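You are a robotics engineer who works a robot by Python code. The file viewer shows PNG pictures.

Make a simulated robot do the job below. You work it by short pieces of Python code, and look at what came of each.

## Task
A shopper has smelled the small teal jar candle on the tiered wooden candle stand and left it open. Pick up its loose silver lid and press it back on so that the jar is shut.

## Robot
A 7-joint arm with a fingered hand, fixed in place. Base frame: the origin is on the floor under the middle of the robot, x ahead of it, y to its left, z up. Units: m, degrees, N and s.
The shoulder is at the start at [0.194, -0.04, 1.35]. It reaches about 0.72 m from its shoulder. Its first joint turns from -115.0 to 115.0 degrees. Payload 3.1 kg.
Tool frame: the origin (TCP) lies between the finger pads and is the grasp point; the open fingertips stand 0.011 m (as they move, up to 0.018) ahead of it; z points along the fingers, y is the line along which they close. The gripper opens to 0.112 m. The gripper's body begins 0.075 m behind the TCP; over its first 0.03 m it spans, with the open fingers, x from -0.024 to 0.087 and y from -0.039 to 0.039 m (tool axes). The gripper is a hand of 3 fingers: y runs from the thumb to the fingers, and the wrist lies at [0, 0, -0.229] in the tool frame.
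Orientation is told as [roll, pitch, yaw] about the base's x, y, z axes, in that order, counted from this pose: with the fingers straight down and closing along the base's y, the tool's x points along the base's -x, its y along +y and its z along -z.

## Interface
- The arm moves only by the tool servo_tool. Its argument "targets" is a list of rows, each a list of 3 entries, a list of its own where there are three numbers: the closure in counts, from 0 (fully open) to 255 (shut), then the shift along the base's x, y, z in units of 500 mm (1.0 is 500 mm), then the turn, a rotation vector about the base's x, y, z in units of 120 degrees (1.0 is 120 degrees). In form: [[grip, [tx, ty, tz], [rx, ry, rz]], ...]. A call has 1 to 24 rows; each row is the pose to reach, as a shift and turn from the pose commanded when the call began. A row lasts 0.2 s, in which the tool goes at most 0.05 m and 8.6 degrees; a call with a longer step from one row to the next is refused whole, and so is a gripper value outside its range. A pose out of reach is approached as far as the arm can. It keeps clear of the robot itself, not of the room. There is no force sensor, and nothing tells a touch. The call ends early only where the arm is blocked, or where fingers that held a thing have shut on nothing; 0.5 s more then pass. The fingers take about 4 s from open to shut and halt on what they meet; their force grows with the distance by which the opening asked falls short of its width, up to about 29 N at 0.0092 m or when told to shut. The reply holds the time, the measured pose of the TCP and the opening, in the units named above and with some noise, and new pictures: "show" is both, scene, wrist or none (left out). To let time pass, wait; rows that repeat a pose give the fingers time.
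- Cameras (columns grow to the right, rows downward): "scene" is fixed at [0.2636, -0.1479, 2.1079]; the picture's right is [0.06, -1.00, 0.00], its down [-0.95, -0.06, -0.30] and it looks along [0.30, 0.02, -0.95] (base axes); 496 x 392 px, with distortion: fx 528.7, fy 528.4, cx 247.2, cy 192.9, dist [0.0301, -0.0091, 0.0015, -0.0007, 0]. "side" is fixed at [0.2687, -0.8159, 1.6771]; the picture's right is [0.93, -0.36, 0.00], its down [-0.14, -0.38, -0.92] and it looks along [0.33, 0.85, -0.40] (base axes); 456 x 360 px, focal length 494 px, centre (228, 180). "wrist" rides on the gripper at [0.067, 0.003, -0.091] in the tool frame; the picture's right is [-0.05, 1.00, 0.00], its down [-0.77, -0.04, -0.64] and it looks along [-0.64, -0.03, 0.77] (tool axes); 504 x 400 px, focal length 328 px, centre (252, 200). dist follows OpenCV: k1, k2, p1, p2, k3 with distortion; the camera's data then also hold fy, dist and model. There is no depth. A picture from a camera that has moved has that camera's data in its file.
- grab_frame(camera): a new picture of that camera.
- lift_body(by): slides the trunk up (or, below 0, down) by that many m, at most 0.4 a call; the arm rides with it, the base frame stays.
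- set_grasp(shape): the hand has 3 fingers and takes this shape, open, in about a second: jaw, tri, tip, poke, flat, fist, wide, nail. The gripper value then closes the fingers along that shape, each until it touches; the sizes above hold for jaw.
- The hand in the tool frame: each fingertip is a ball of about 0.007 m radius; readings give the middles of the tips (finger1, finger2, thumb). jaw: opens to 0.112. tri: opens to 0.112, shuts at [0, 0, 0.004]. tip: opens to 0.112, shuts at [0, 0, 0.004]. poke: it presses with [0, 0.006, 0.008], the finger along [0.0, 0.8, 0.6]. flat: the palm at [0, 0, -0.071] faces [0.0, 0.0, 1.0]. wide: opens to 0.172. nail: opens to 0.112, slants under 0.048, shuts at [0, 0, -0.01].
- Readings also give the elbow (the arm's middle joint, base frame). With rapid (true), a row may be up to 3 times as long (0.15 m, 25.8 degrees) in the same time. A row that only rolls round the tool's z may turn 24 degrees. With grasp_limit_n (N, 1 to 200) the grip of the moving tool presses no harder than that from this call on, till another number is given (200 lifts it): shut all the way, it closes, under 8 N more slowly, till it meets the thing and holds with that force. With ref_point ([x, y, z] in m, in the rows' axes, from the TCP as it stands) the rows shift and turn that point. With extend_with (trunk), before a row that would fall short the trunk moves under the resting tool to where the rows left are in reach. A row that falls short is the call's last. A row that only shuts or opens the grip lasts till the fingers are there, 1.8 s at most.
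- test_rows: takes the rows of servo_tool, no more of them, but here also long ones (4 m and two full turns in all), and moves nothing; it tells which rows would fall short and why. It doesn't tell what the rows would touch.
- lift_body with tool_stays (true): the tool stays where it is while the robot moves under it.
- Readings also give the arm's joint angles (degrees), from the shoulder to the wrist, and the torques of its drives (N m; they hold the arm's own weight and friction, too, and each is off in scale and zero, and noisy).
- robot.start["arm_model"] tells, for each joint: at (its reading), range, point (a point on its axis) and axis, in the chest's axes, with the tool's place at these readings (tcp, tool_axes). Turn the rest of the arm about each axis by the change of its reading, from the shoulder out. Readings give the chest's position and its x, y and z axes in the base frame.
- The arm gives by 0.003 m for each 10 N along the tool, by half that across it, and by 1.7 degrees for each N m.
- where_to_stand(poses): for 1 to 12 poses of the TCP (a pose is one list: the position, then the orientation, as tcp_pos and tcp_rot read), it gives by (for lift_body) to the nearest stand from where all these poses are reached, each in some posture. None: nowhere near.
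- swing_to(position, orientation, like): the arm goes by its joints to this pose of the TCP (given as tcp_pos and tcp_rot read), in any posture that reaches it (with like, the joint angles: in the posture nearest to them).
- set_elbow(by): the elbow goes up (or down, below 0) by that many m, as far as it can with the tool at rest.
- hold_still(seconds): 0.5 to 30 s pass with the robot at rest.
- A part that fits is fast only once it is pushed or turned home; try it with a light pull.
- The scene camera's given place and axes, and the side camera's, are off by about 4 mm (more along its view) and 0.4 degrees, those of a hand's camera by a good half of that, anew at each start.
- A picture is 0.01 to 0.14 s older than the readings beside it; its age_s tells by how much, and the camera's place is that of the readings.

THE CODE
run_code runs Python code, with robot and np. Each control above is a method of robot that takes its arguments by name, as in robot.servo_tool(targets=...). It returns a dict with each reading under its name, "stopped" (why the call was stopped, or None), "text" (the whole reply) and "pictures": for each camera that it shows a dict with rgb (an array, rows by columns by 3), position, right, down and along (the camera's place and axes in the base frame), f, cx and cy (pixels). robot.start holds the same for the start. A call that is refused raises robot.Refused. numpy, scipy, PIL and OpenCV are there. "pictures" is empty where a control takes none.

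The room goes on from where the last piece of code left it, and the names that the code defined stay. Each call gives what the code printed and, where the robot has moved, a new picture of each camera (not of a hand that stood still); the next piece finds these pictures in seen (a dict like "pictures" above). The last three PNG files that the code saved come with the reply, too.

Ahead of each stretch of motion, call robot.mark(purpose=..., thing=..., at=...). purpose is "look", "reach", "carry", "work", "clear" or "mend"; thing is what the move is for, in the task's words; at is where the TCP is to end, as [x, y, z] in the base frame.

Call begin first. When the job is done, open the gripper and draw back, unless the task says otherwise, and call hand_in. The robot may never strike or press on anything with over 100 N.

Request:
begin()

```text
The code runs in /workdir/runs/start0.
time: 0.0
tcp_pos: [0.4157, 0.0485, 1.4961]
tcp_rot: [0.1, 0.1, -0.1]
width: 0.112
shape: jaw
fingertips: [[0.0099, 0.0621, 0.005], [-0.0096, 0.0622, 0.0049], [0.0007, -0.0631, 0.0042]]
joint angles: [16.7, -38.3, 1.9, 64.6, 0.0, 113.5, -68.3]
joint torques: [0.01, -0.32, -3.64, -2.49, 0.01, 0.09, 0.03]
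elbow: [0.2295, -0.0262, 1.6049]
trunk travel left (down, up): [-0.947, 0.043]
chest position: [0.002, 0.0011, 1.3702]
chest axes: [[1.0, -0.0002, -0.0012], [0.0002, 1.0, -0.0009], [0.0012, 0.0009, 1.0]]
at 0 s; pictures: scene, wrist, side
```

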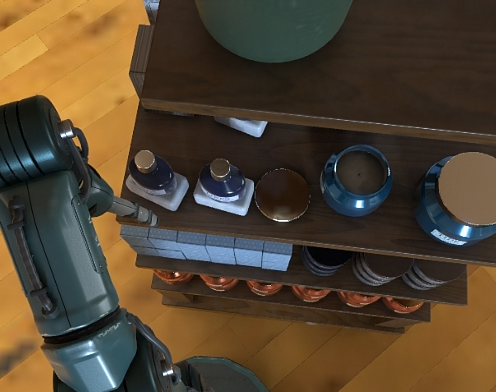

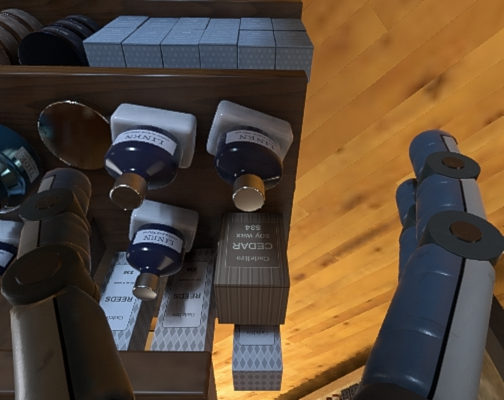

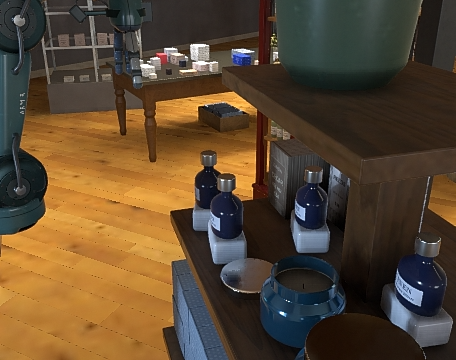

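```python
from PIL import Image
import cv2
print(robot.start.keys())
for k,v in robot.start.items():
    if k not in('pictures',): print(k,v)
P=robot.start['pictures']
for k,v in P.items():
    print(k,{a:b for a,b in v.items() if a!='rgb'})
def save(im,name,box=None,s=3):
    if box is not None: im=im[box[1]:box[3],box[0]:box[2]]
    Image.fromarray(im).resize((im.shape[1]*s,im.shape[0]*s),Image.BICUBIC).save(name)
save(P['scene']['rgb'],'scene.png',s=3)
save(P['side']['rgb'],'side.png',s=3)
save(P['wrist']['rgb'],'wrist.png',s=3)
```

```text
dict_keys(['stopped', 'text', 'time', 'tcp_pos', 'tcp_rot', 'width', 'shape', 'fingertips', 'joint angles', 'joint torques', 'elbow', 'trunk travel left (down, up)', 'chest position', 'chest axes', 'pictures', 'arm_model'])
stopped None
text time: 0.0
tcp_pos: [0.4157, 0.0485, 1.4961]
tcp_rot: [0.1, 0.1, -0.1]
width: 0.112
shape: jaw
fingertips: [[0.0099, 0.0621, 0.005], [-0.0096, 0.0622, 0.0049], [0.0007, -0.0631, 0.0042]]
joint angles: [16.7, -38.3, 1.9, 64.6, 0.0, 113.5, -68.3]
joint torques: [0.01, -0.32, -3.64, -2.49, 0.01, 0.09, 0.03]
elbow: [0.2295, -0.0262, 1.6049]
trunk travel left (down, up): [-0.947, 0.043]
chest position: [0.002, 0.0011, 1.3702]
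chest axes: [[1.0, -0.0002, -0.0012], [0.0002, 1.0, -0.0009], [0.0012, 0.0009, 1.0]]
time 0.0
tcp_pos [0.4157, 0.0485, 1.4961]
tcp_rot [0.1, 0.1, -0.1]
width 0.112
shape jaw
fingertips [[0.0099, 0.0621, 0.005], [-0.0096, 0.0622, 0.0049], [0.0007, -0.0631, 0.0042]]
joint angles [16.7, -38.3, 1.9, 64.6, 0.0, 113.5, -68.3]
joint torques [0.01, -0.32, -3.64, -2.49, 0.01, 0.09, 0.03]
elbow [0.2295, -0.0262, 1.6049]
trunk travel left (down, up) [-0.947, 0.043]
chest position [0.002, 0.0011, 1.3702]
chest axes [[1.0, -0.0002, -0.0012], [0.0002, 1.0, -0.0009], [0.0012, 0.0009, 1.0]]
arm_model {'at': [16.69, -38.33, 1.9, 64.63, -0.01, 113.46, -68.32], 'range': [[-112.0, 112.0], [-135.0, 135.0], [-18.0, 155.0], [2.0, 147.0], [-164.0, 164.0], [-115.0, 115.0], [-172.0, 172.0]], 'point': [[0.0584, -0.0011, -0.0998], [0.1924, -0.0414, -0.0197], [0.1924, -0.0414, 0.0003], [0.2304, -0.0265, 0.2346], [0.2799, -0.0068, 0.2943], [0.4116, 0.0454, 0.3561], [0.4117, 0.0454, 0.2861]], 'axis': [[0.0012, 0.0009, -1.0], [0.0012, 0.0009, -1.0], [-0.3687, 0.9295, 0.0004], [-0.3687, 0.9295, 0.0004], [0.8521, 0.3379, 0.3997], [-0.3687, 0.9295, 0.0003], [0.0016, 0.0009, -1.0]], 'slides': [False, False, False, False, False, False, False], 'tcp': [0.4119, 0.0456, 0.1273], 'tool_axes': [[-1.0, 0.0008, -0.0016], [0.0008, 1.0, 0.0009], [0.0016, 0.0009, -1.0]]}
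scene {'position': array([ 0.2636, -0.1479,  2.1079]), 'right': array([ 0.0596, -0.9982,  0.    ]), 'down': array([-0.9515, -0.0568, -0.3023]), 'along': array([ 0.3017,  0.018 , -0.9532]), 'f': 528.7, 'cx': 247.2, 'cy': 192.9, 'fy': 528.4, 'dist': array([ 0.0301, -0.0091,  0.0015, -0.0007,  0.    ]), 'model': 'radial', 'age_s': 0.07}
wrist {'position': array([0.3487, 0.0518, 1.5864]), 'right': array([ 0.0479,  0.9989, -0.0019]), 'down': array([ 0.7724, -0.0358,  0.6341]), 'along': array([ 0.6332, -0.0318, -0.7733]), 'f': 328.4, 'cx': 252.0, 'cy': 200.0, 'age_s': 0.092}
side {'position': array([ 0.2687, -0.8159,  1.6771]), 'right': array([ 0.9342, -0.3567,  0.    ]), 'down': array([-0.1438, -0.3766, -0.9151]), 'along': array([ 0.3264,  0.8549, -0.4031]), 'f': 494.5, 'cx': 228.0, 'cy': 180.0, 'age_s': 0.079}
at 0 s; pictures: scene.png, side.png, wrist.png
```

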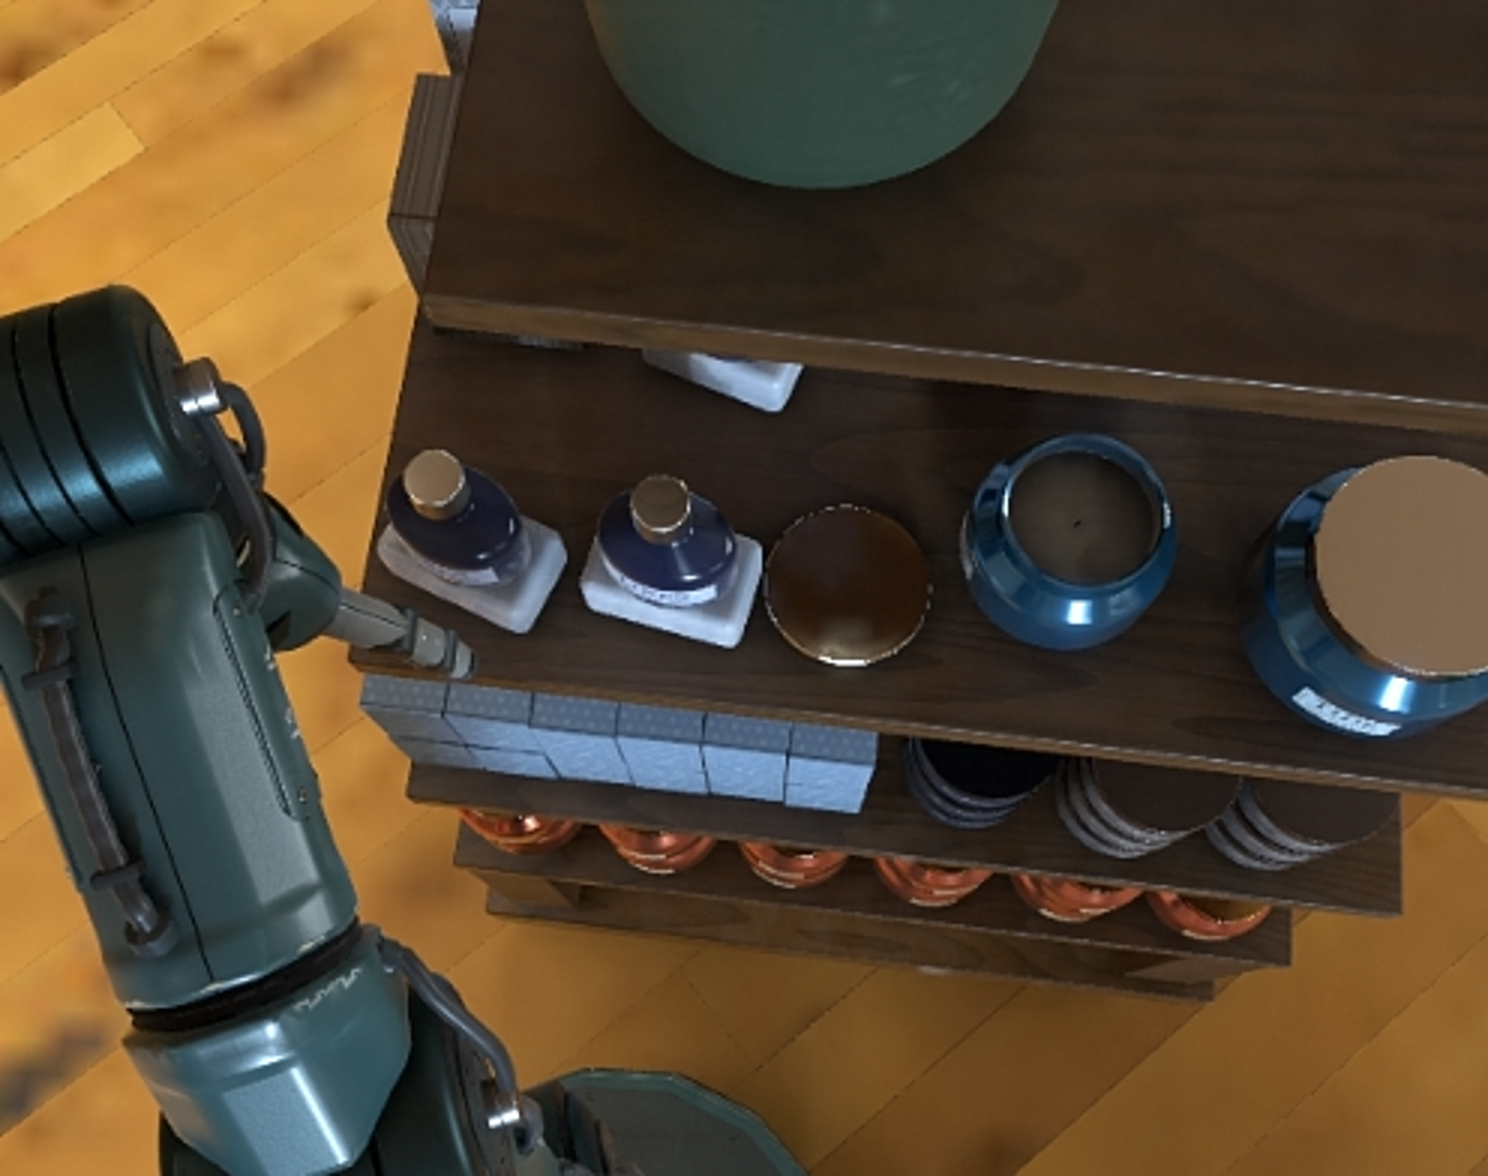

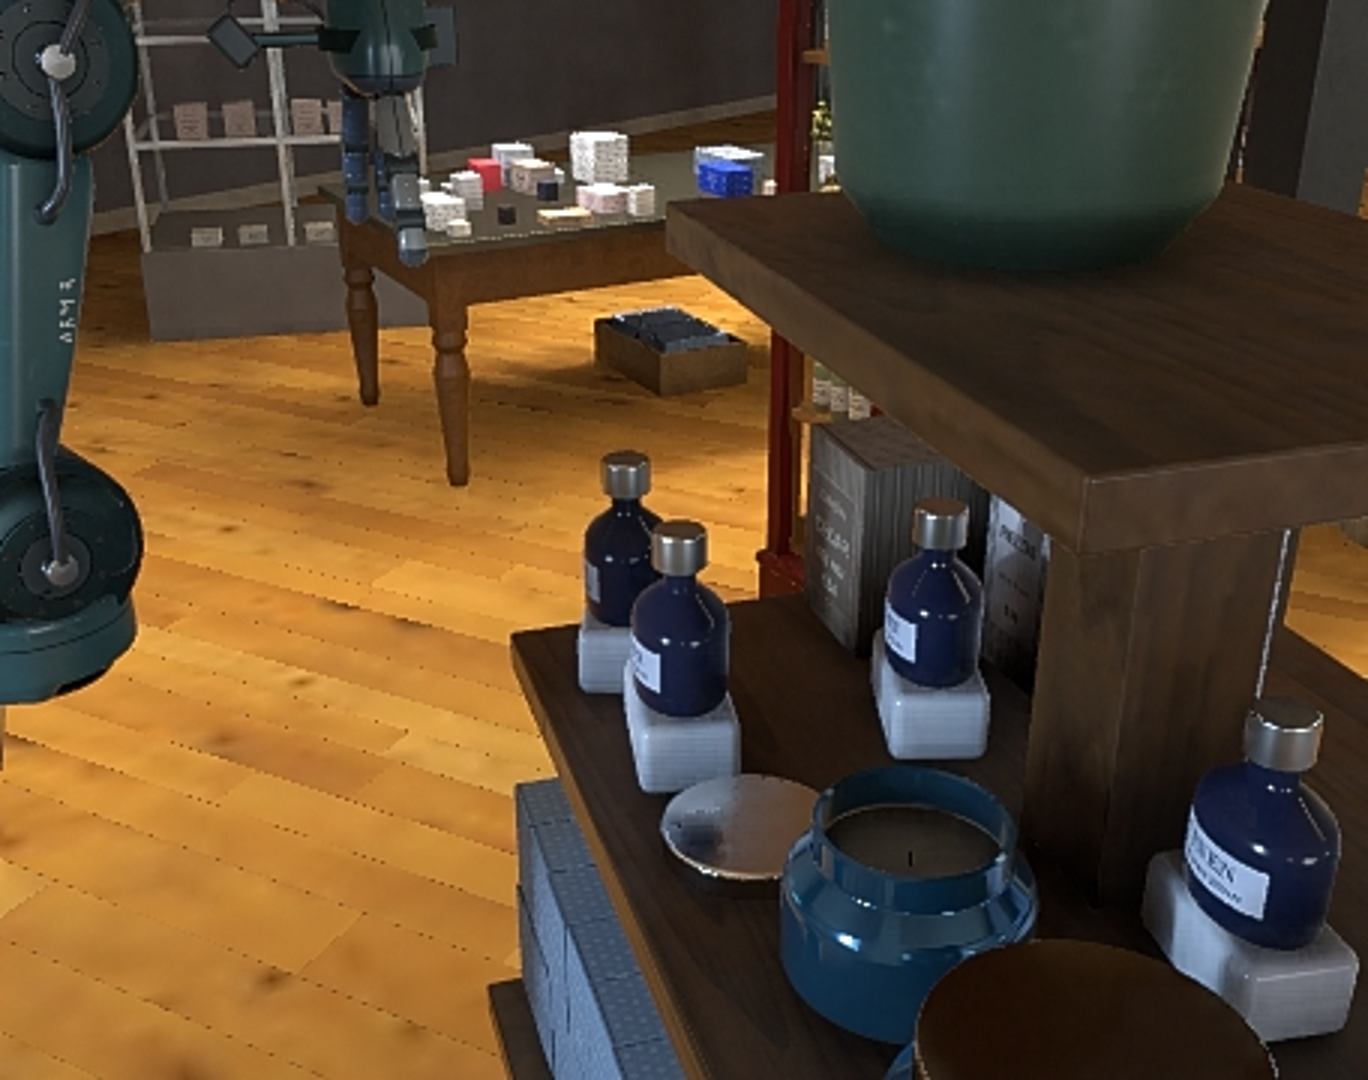

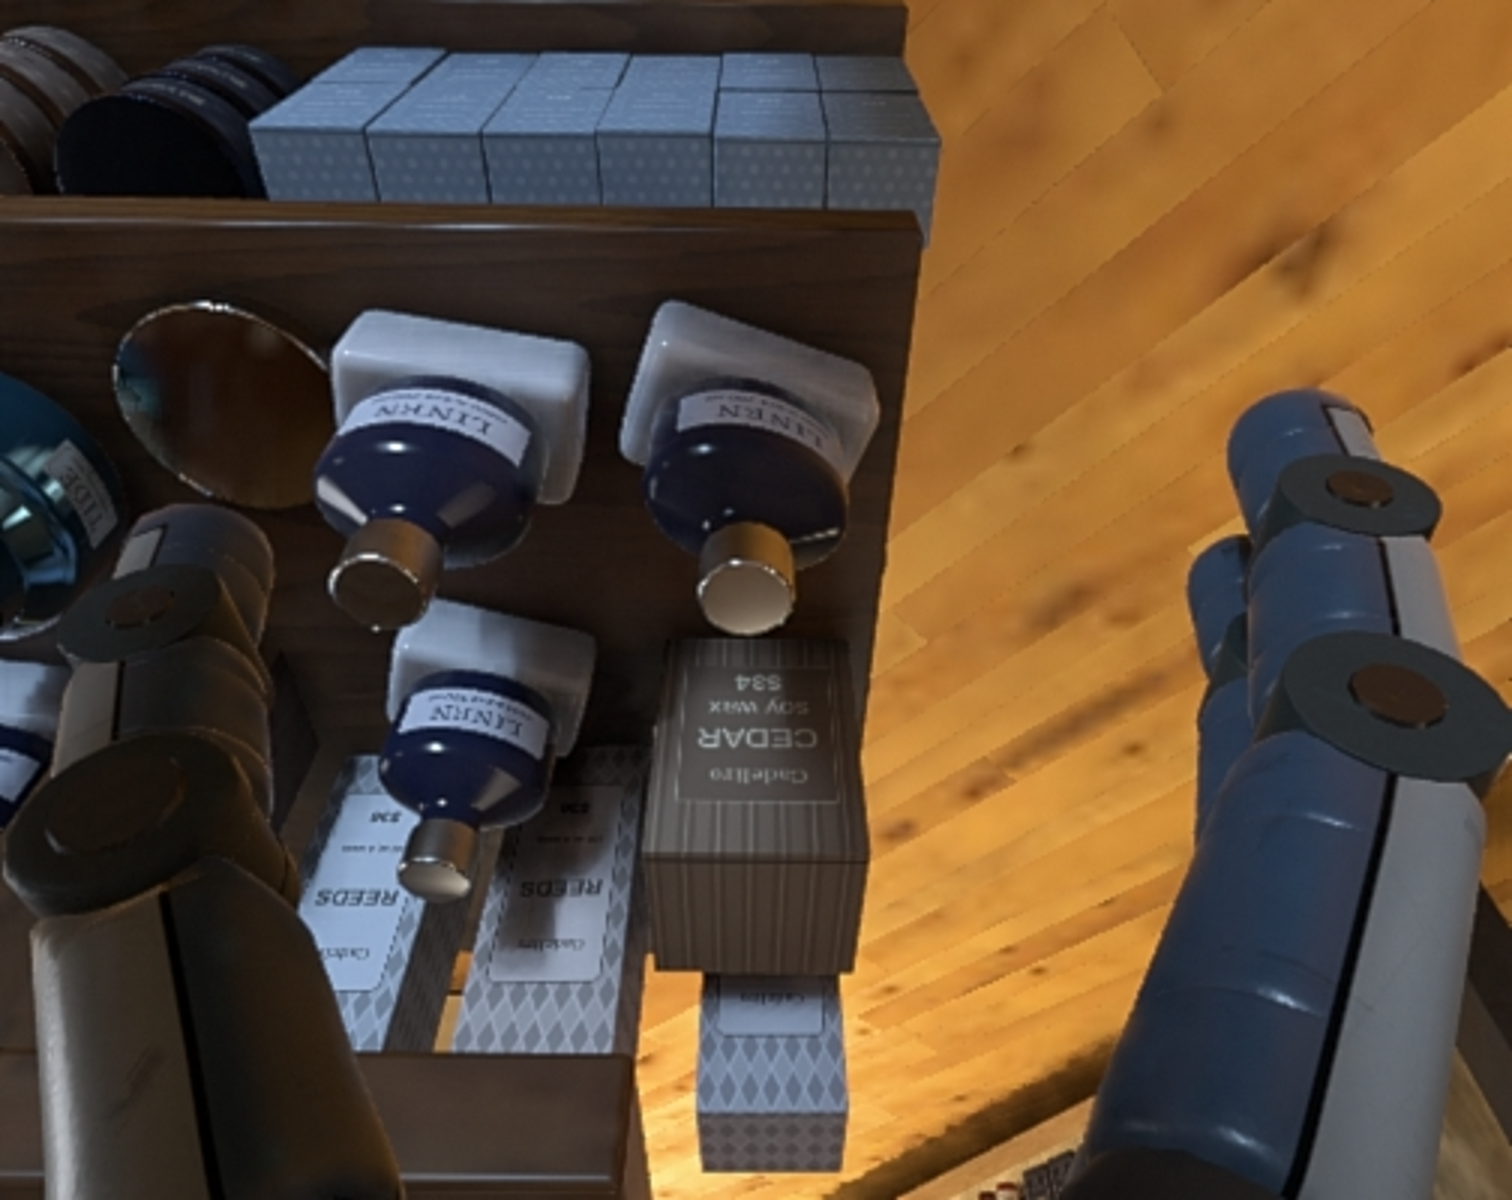

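```python
def avg(cam,n=6):
    ims=[]
    for i in range(n):
        r=robot.grab_frame(camera=cam)
        p=r['pictures'][cam]
        ims.append(p['rgb'].astype(float))
    p=dict(p); p['rgb']=np.clip(np.mean(ims,0),0,255).astype(np.uint8)
    return p
A={c:avg(c) for c in['scene','side','wrist']}
def ray(c,u,v):
    if 'dist' in c:
        K=np.array([[c['f'],0,c['cx']],[0,c['fy'],c['cy']],[0,0,1]])
        x,y=cv2.undistortPoints(np.array([[[u,v]]],float),K,np.array(c['dist']))[0,0]
    else:
        x=(u-c['cx'])/c['f'];y=(v-c['cy'])/c['f']
    d=np.array(c['along'])+x*np.array(c['right'])+y*np.array(c['down'])
    return np.array(c['position']),d/np.linalg.norm(d)
def proj(c,p):
    p=np.atleast_2d(p)-np.array(c['position'])
    q=np.stack([p@c['right'],p@c['down'],p@c['along']],1)
    if 'dist' in c:
        K=np.array([[c['f'],0,c['cx']],[0,c['fy'],c['cy']],[0,0,1]])
        return cv2.projectPoints(q,np.zeros(3),np.zeros(3),K,np.array(c['dist']))[0][:,0]
    return q[:,:2]/q[:,2:]*c['f']+[c['cx'],c['cy']]
def tri(obs):
    M=np.zeros((3,3));b=np.zeros(3);rs=[]
    for c,u,v in obs:
        o,d=ray(c,u,v);Q=np.eye(3)-np.outer(d,d);M+=Q;b+=Q@o;rs.append((o,Q))
    p=np.linalg.solve(M,b)
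    return p,[round(float(np.linalg.norm(Q@(p-o))),4) for o,Q in rs]
def onz(c,u,v,z):
    o,d=ray(c,u,v);return o+d*(z-o[2])/d[2]
def zoom(c,name,box,s=8,gamma=0.7,curves=(),grid=True):
    im=c['rgb'][box[1]:box[3],box[0]:box[2]]
    im=(255*(im/255.)**gamma).astype(np.uint8)
    im=cv2.resize(im,None,fx=s,fy=s,interpolation=cv2.INTER_CUBIC)
    im=np.ascontiguousarray(im)
    if grid:
        for u in range((box[0]+9)//10*10,box[2],10):
            X=int((u-box[0]+.5)*s);cv2.line(im,(X,0),(X,10),(255,255,0),1);cv2.putText(im,str(u),(X-12,22),0,.4,(255,255,0),1)
        for v in range((box[1]+9)//10*10,box[3],10):
            Y=int((v-box[1]+.5)*s);cv2.line(im,(0,Y),(10,Y),(255,255,0),1);cv2.putText(im,str(v),(12,Y+4),0,.4,(255,255,0),1)
    for pts,col in curves:
        uv=proj(c,pts)
        for u,v in uv:
            cv2.circle(im,(int((u-box[0]+.5)*s),int((v-box[1]+.5)*s)),1,col,-1)
    Image.fromarray(im).save(name)
zoom(A['scene'],'a.png',(240,130,410,240),8)
zoom(A['side'],'b.png',(200,235,360,360),8)
zoom(A['wrist'],'c.png',(0,80,140,220),8)
```

```text
at 0 s; pictures: a.png, b.png, c.png
```

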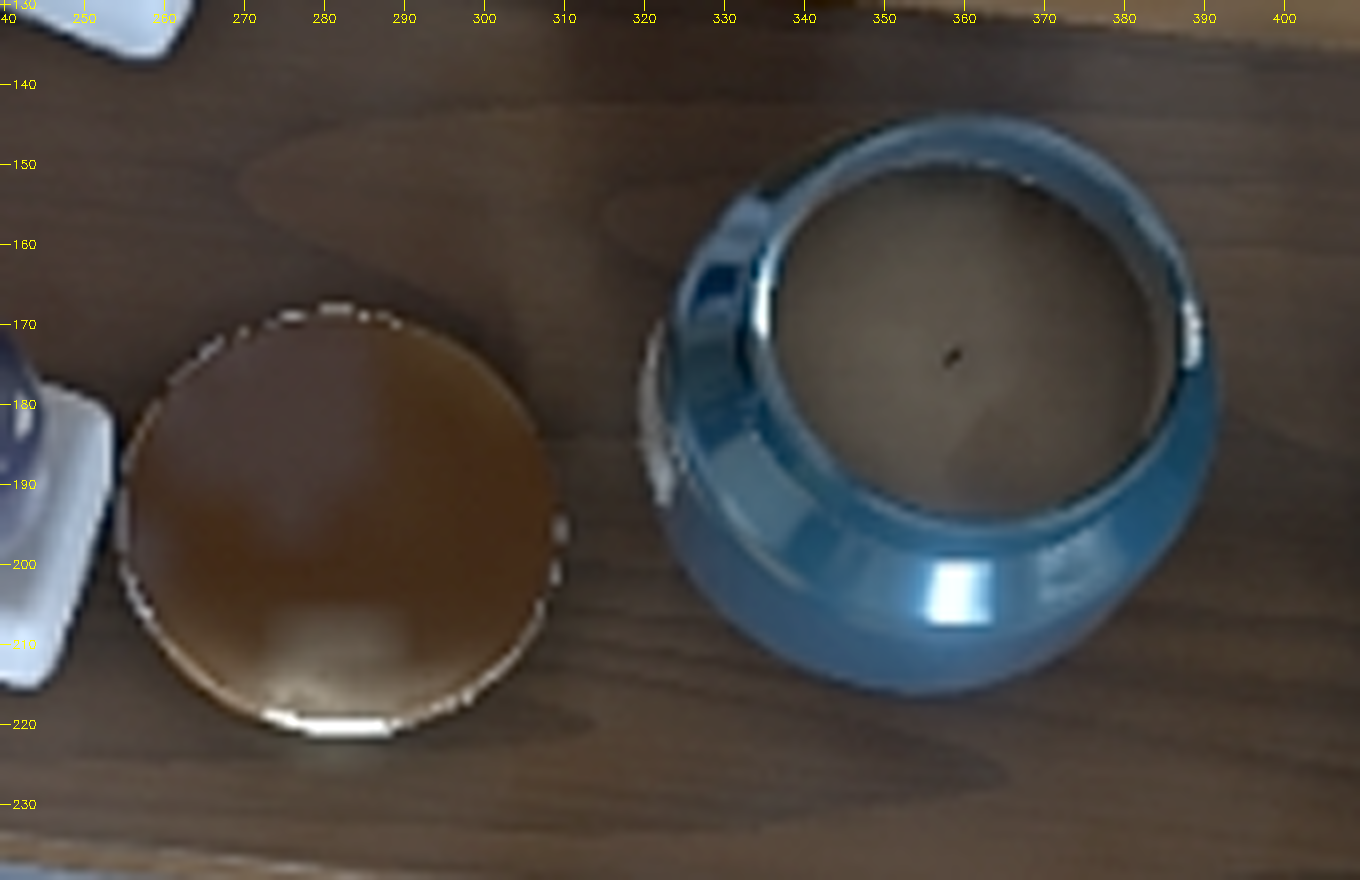

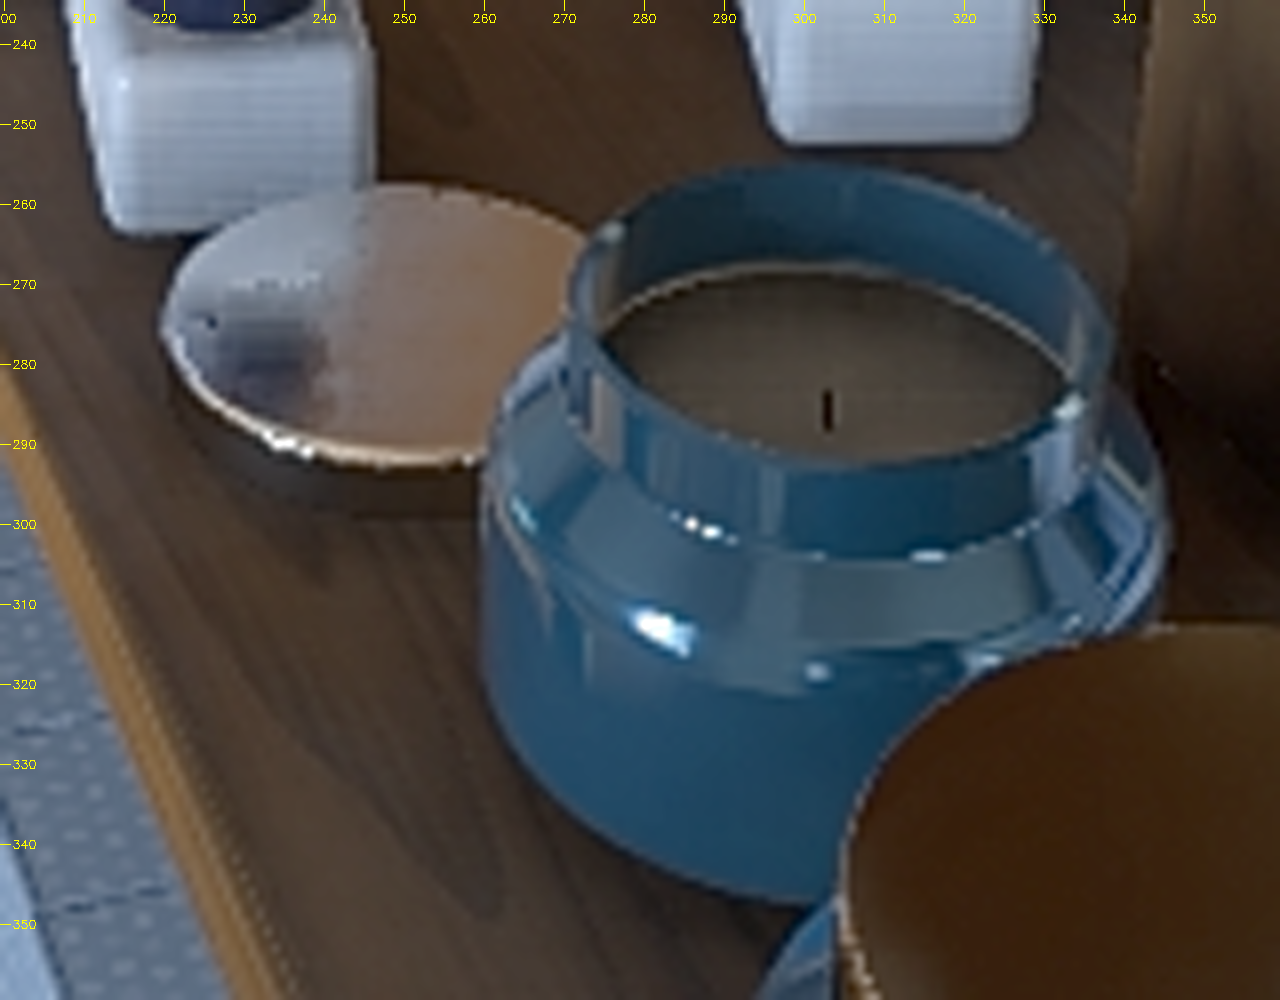

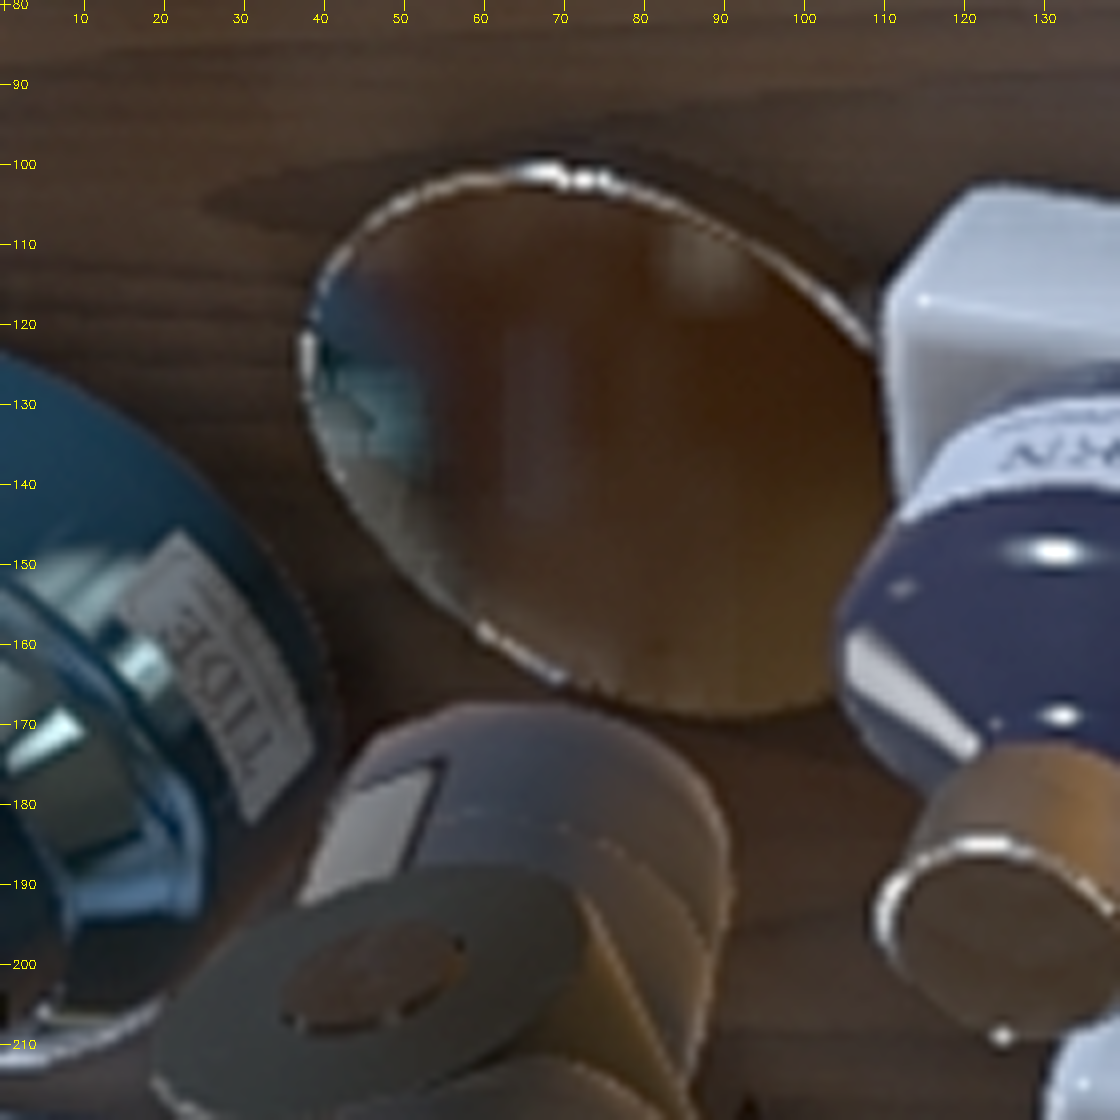

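```python
from scipy.optimize import least_squares
def px(pts,box,s=8): return [(X/s+box[0]-.5,Y/s+box[1]-.5) for X,Y in pts]
bs=(240,130);bd=(200,235);bw=(0,80)
lid_obs=[(A['scene'],px([(335,305),(210,343),(150,410),(118,520),(135,605),(200,692),(335,738),(465,705),(545,610),(567,527),(530,410),(460,342),(400,318)],bs)),
(A['side'],px([(160,325),(190,255),(260,207),(400,183),(500,195),(580,232),(185,385),(280,445),(400,467),(470,465)],bd)),
(A['wrist'],px([(540,163),(400,200),(325,275),(302,350),(335,475),(400,565),(485,637),(560,685),(720,717),(820,700),(870,340),(770,250),(670,198)],bw))]
jar_obs=[(A['scene'],px([(970,114),(860,145),(790,205),(752,310),(775,415),(850,497),(990,535),(1100,505),(1175,425),(1203,335),(1170,220),(1080,138)],bs)),
(A['side'],px([(567,295),(600,230),(680,182),(810,163),(950,185),(1060,245),(1113,335),(1080,410),(980,455),(860,470),(720,445),(620,385)],bd))]
def fitcirc(obs,x0,fixz=None):
    def res(p):
        r=[]
        for c,pts in obs:
            for u,v in pts:
                q=onz(c,u,v,p[2] if fixz is None else fixz); r.append(np.hypot(q[0]-p[0],q[1]-p[1])-p[3])
        return r
    s=least_squares(res,x0); return s.x.round(4),round(float(np.std(s.fun)),5)
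print('lid',fitcirc(lid_obs,[.5,-.2,1.2,.04]))
for i,j in[(0,1),(0,2),(1,2)]: print(i,j,fitcirc([lid_obs[i],lid_obs[j]],[.5,-.2,1.2,.04]))
print('jar',fitcirc(jar_obs,[.55,-.3,1.25,.04]))
S,D,W=A['scene'],A['side'],A['wrist']
f3=lambda X,Y:((X+.5)/3-.5,(Y+.5)/3-.5)
print('wick top',tri([(S,*px([(958,350)],bs)[0]),(D,*px([(828,390)],bd)[0])]))
print('shelf corner',tri([(S,*f3(349,655)),(D,*f3(511,635)),(W,*f3(922,235))]))
print('top corner',tri([(S,*f3(424,297)),(D,*f3(667,204))]))
print('cap1',tri([(S,*f3(433,477)),(D,*f3(626,459)),(W,*f3(745,596))]))
print('cap2',tri([(S,*f3(660,503)),(D,*f3(680,529)),(W,*f3(376,590))]))
```

```text
lid (array([ 0.5486, -0.1883,  1.2031,  0.0505]), 0.00322)
0 1 (array([ 0.548 , -0.193 ,  1.2076,  0.0507]), 0.00131)
0 2 (array([ 0.555 , -0.1944,  1.1877,  0.0517]), 0.00077)
1 2 (array([ 0.5473, -0.1851,  1.2027,  0.0503]), 0.00088)
jar (array([ 0.5738, -0.3184,  1.2844,  0.0463]), 0.00165)
wick top (array([ 0.57319714, -0.31780368,  1.26771672]), [0.0023, 0.0023])
shelf corner (array([0.48995289, 0.10618541, 1.18922863]), [0.006, 0.0018, 0.0046])
top corner (array([0.57040295, 0.00440673, 1.50752391]), [0.0002, 0.0002])
cap1 (array([0.55253328, 0.03442686, 1.33808633]), [0.0041, 0.0021, 0.0039])
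cap2 (array([ 0.54499531, -0.08494049,  1.33790726]), [0.0036, 0.0023, 0.0036])
at 0 s; pictures: none, as the robot has not moved
```

```python
from scipy.spatial.transform import Rotation as Rot
R0=np.diag([-1.,1,-1])
def Rtool(rpy): return Rot.from_euler('xyz',rpy,degrees=True).as_matrix()@R0
st=robot.start
def tips(r): return np.array(r['tcp_pos'])+np.array(r['fingertips'])@Rtool(r['tcp_rot']).T
T0=tips(st);print(T0)
for X,Y in[(424,297),(800,336),(1100,366),(1487,405)]: print(onz(S,*f3(X,Y),1.5075))
for X,Y in[(667,204),(1085,478),(1367,437)]: print(onz(D,*f3(X,Y),1.5075))
for X,Y in[(349,655),(1000,722),(1487,778)]: print(onz(S,*f3(X,Y),1.189))
wr=np.array(st['tcp_pos'])+[0,0,.229]
zoom(D,'a.png',(55,0,175,100),10,curves=[(T0,(255,0,0))])
zoom(S,'b.png',(0,85,170,240),7,curves=[(T0,(255,0,0)),(wr+np.outer(np.linspace(-.05,.05,11),[-.3687,.9295,0]),(255,0,0))])
zoom(S,'c.png',(110,90,280,240),8)
```

```text
[[ 0.40589989  0.11062583  1.49122568]
 [ 0.42540018  0.11069162  1.49129182]
 [ 0.41488236 -0.01459124  1.4917911 ]]
[0.57017532 0.00444517 1.5075    ]
[ 0.56166421 -0.15412502  1.5075    ]
[ 0.55530013 -0.27885935  1.5075    ]
[ 0.54694091 -0.43626887  1.5075    ]
[0.57079492 0.00488542 1.5075    ]
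[ 0.54081258 -0.45516999  1.5075    ]
[ 0.65196285 -0.45697373  1.5075    ]
[0.49339343 0.1013145  1.189     ]
[ 0.47552975 -0.28750766  1.189     ]
[ 0.45982206 -0.56973105  1.189     ]
at 0 s; pictures: a.png, b.png, c.png
```

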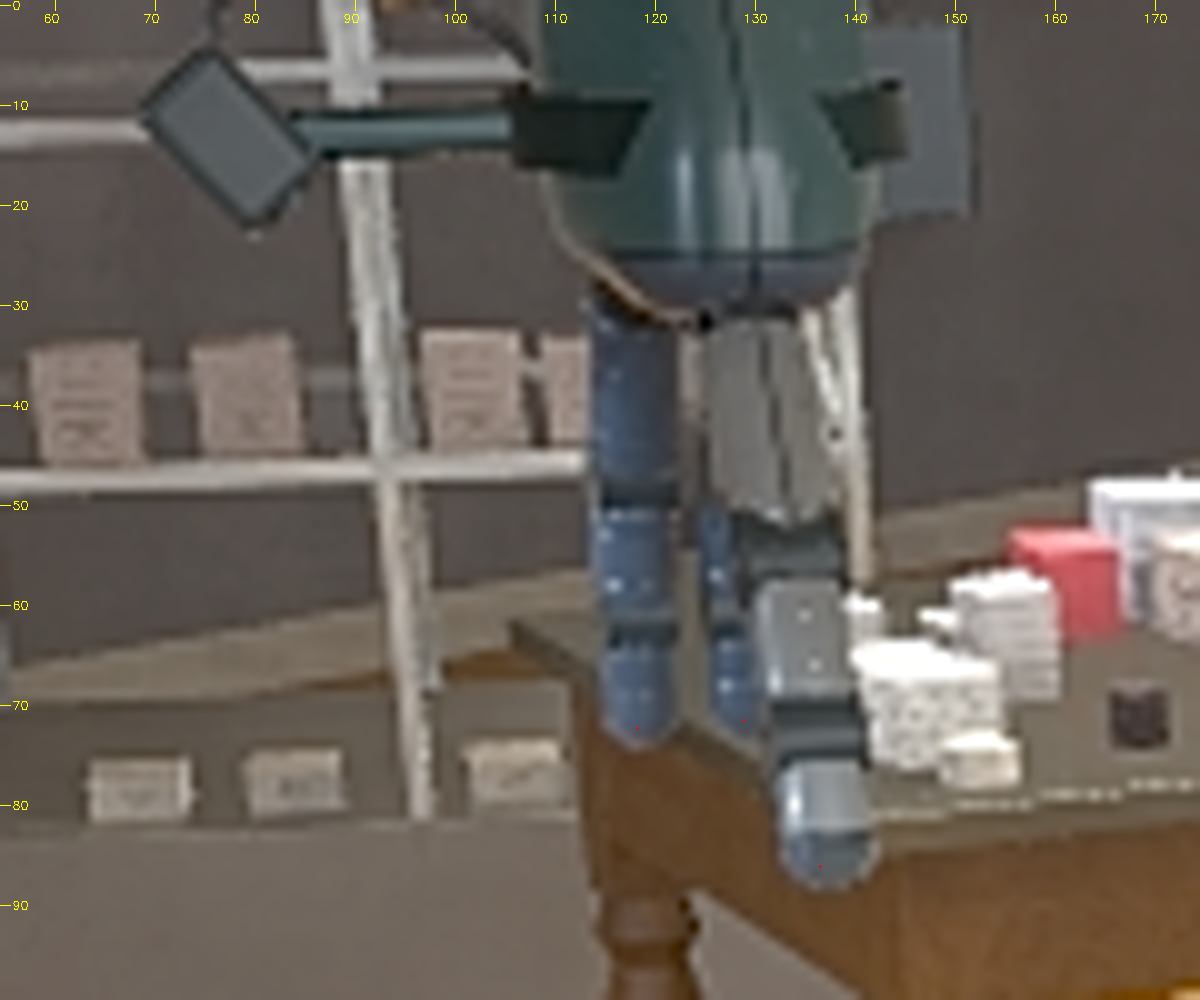

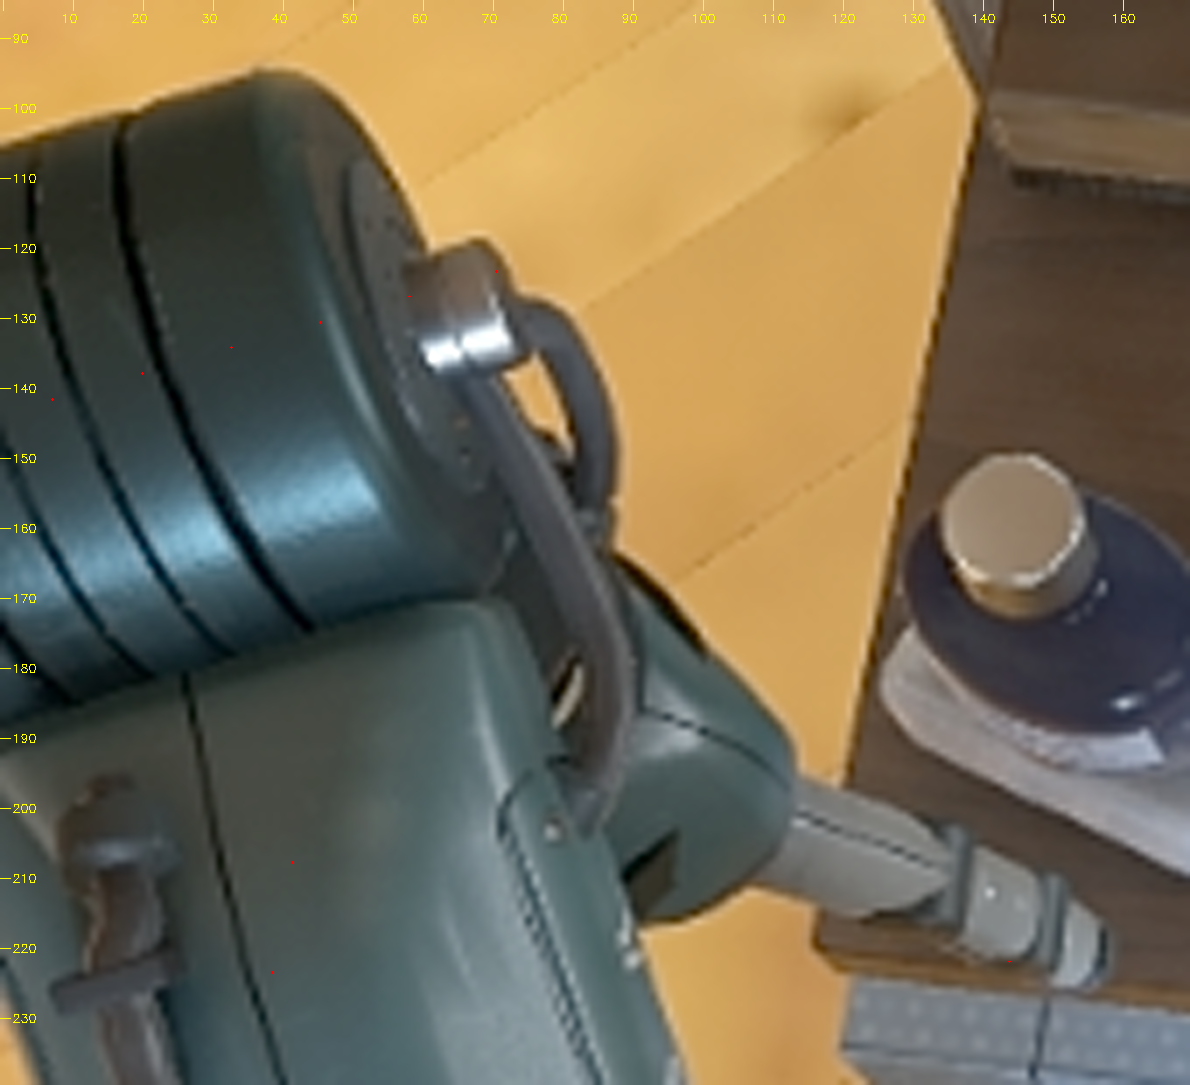

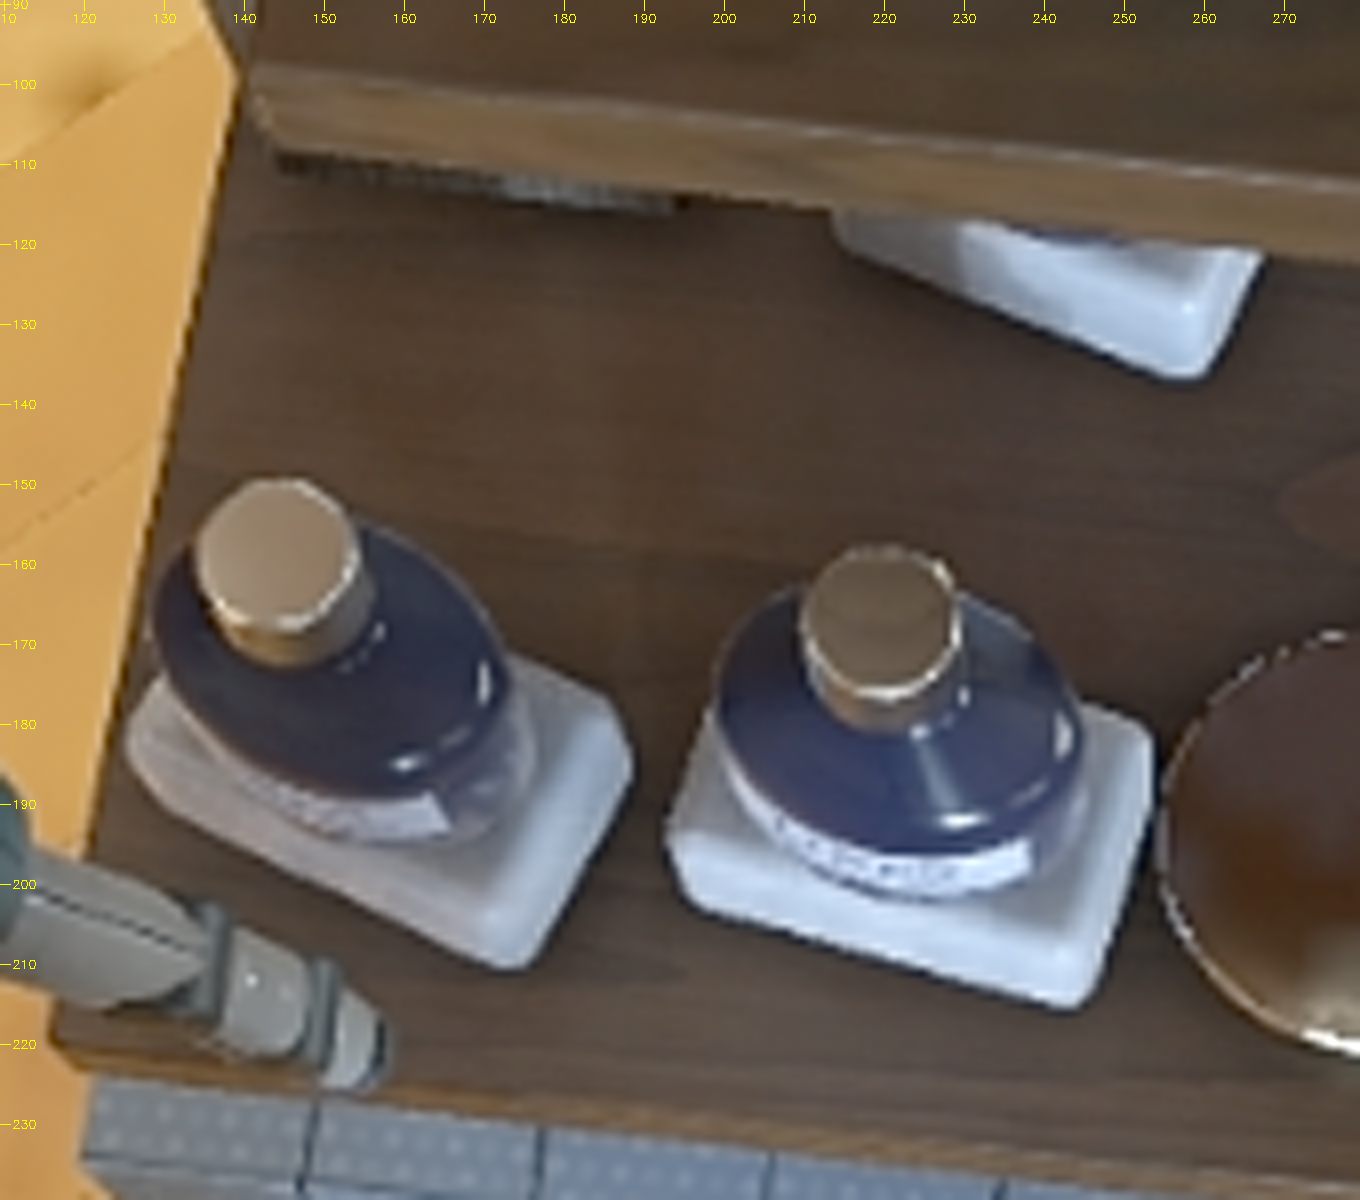

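```python
zoom(D,'a.png',(160,135,335,270),8)
zoom(W,'b.png',(70,10,320,220),6)
zoom(D,'c.png',(210,55,456,200),6)
```

```text
at 0 s; pictures: a.png, b.png, c.png
```

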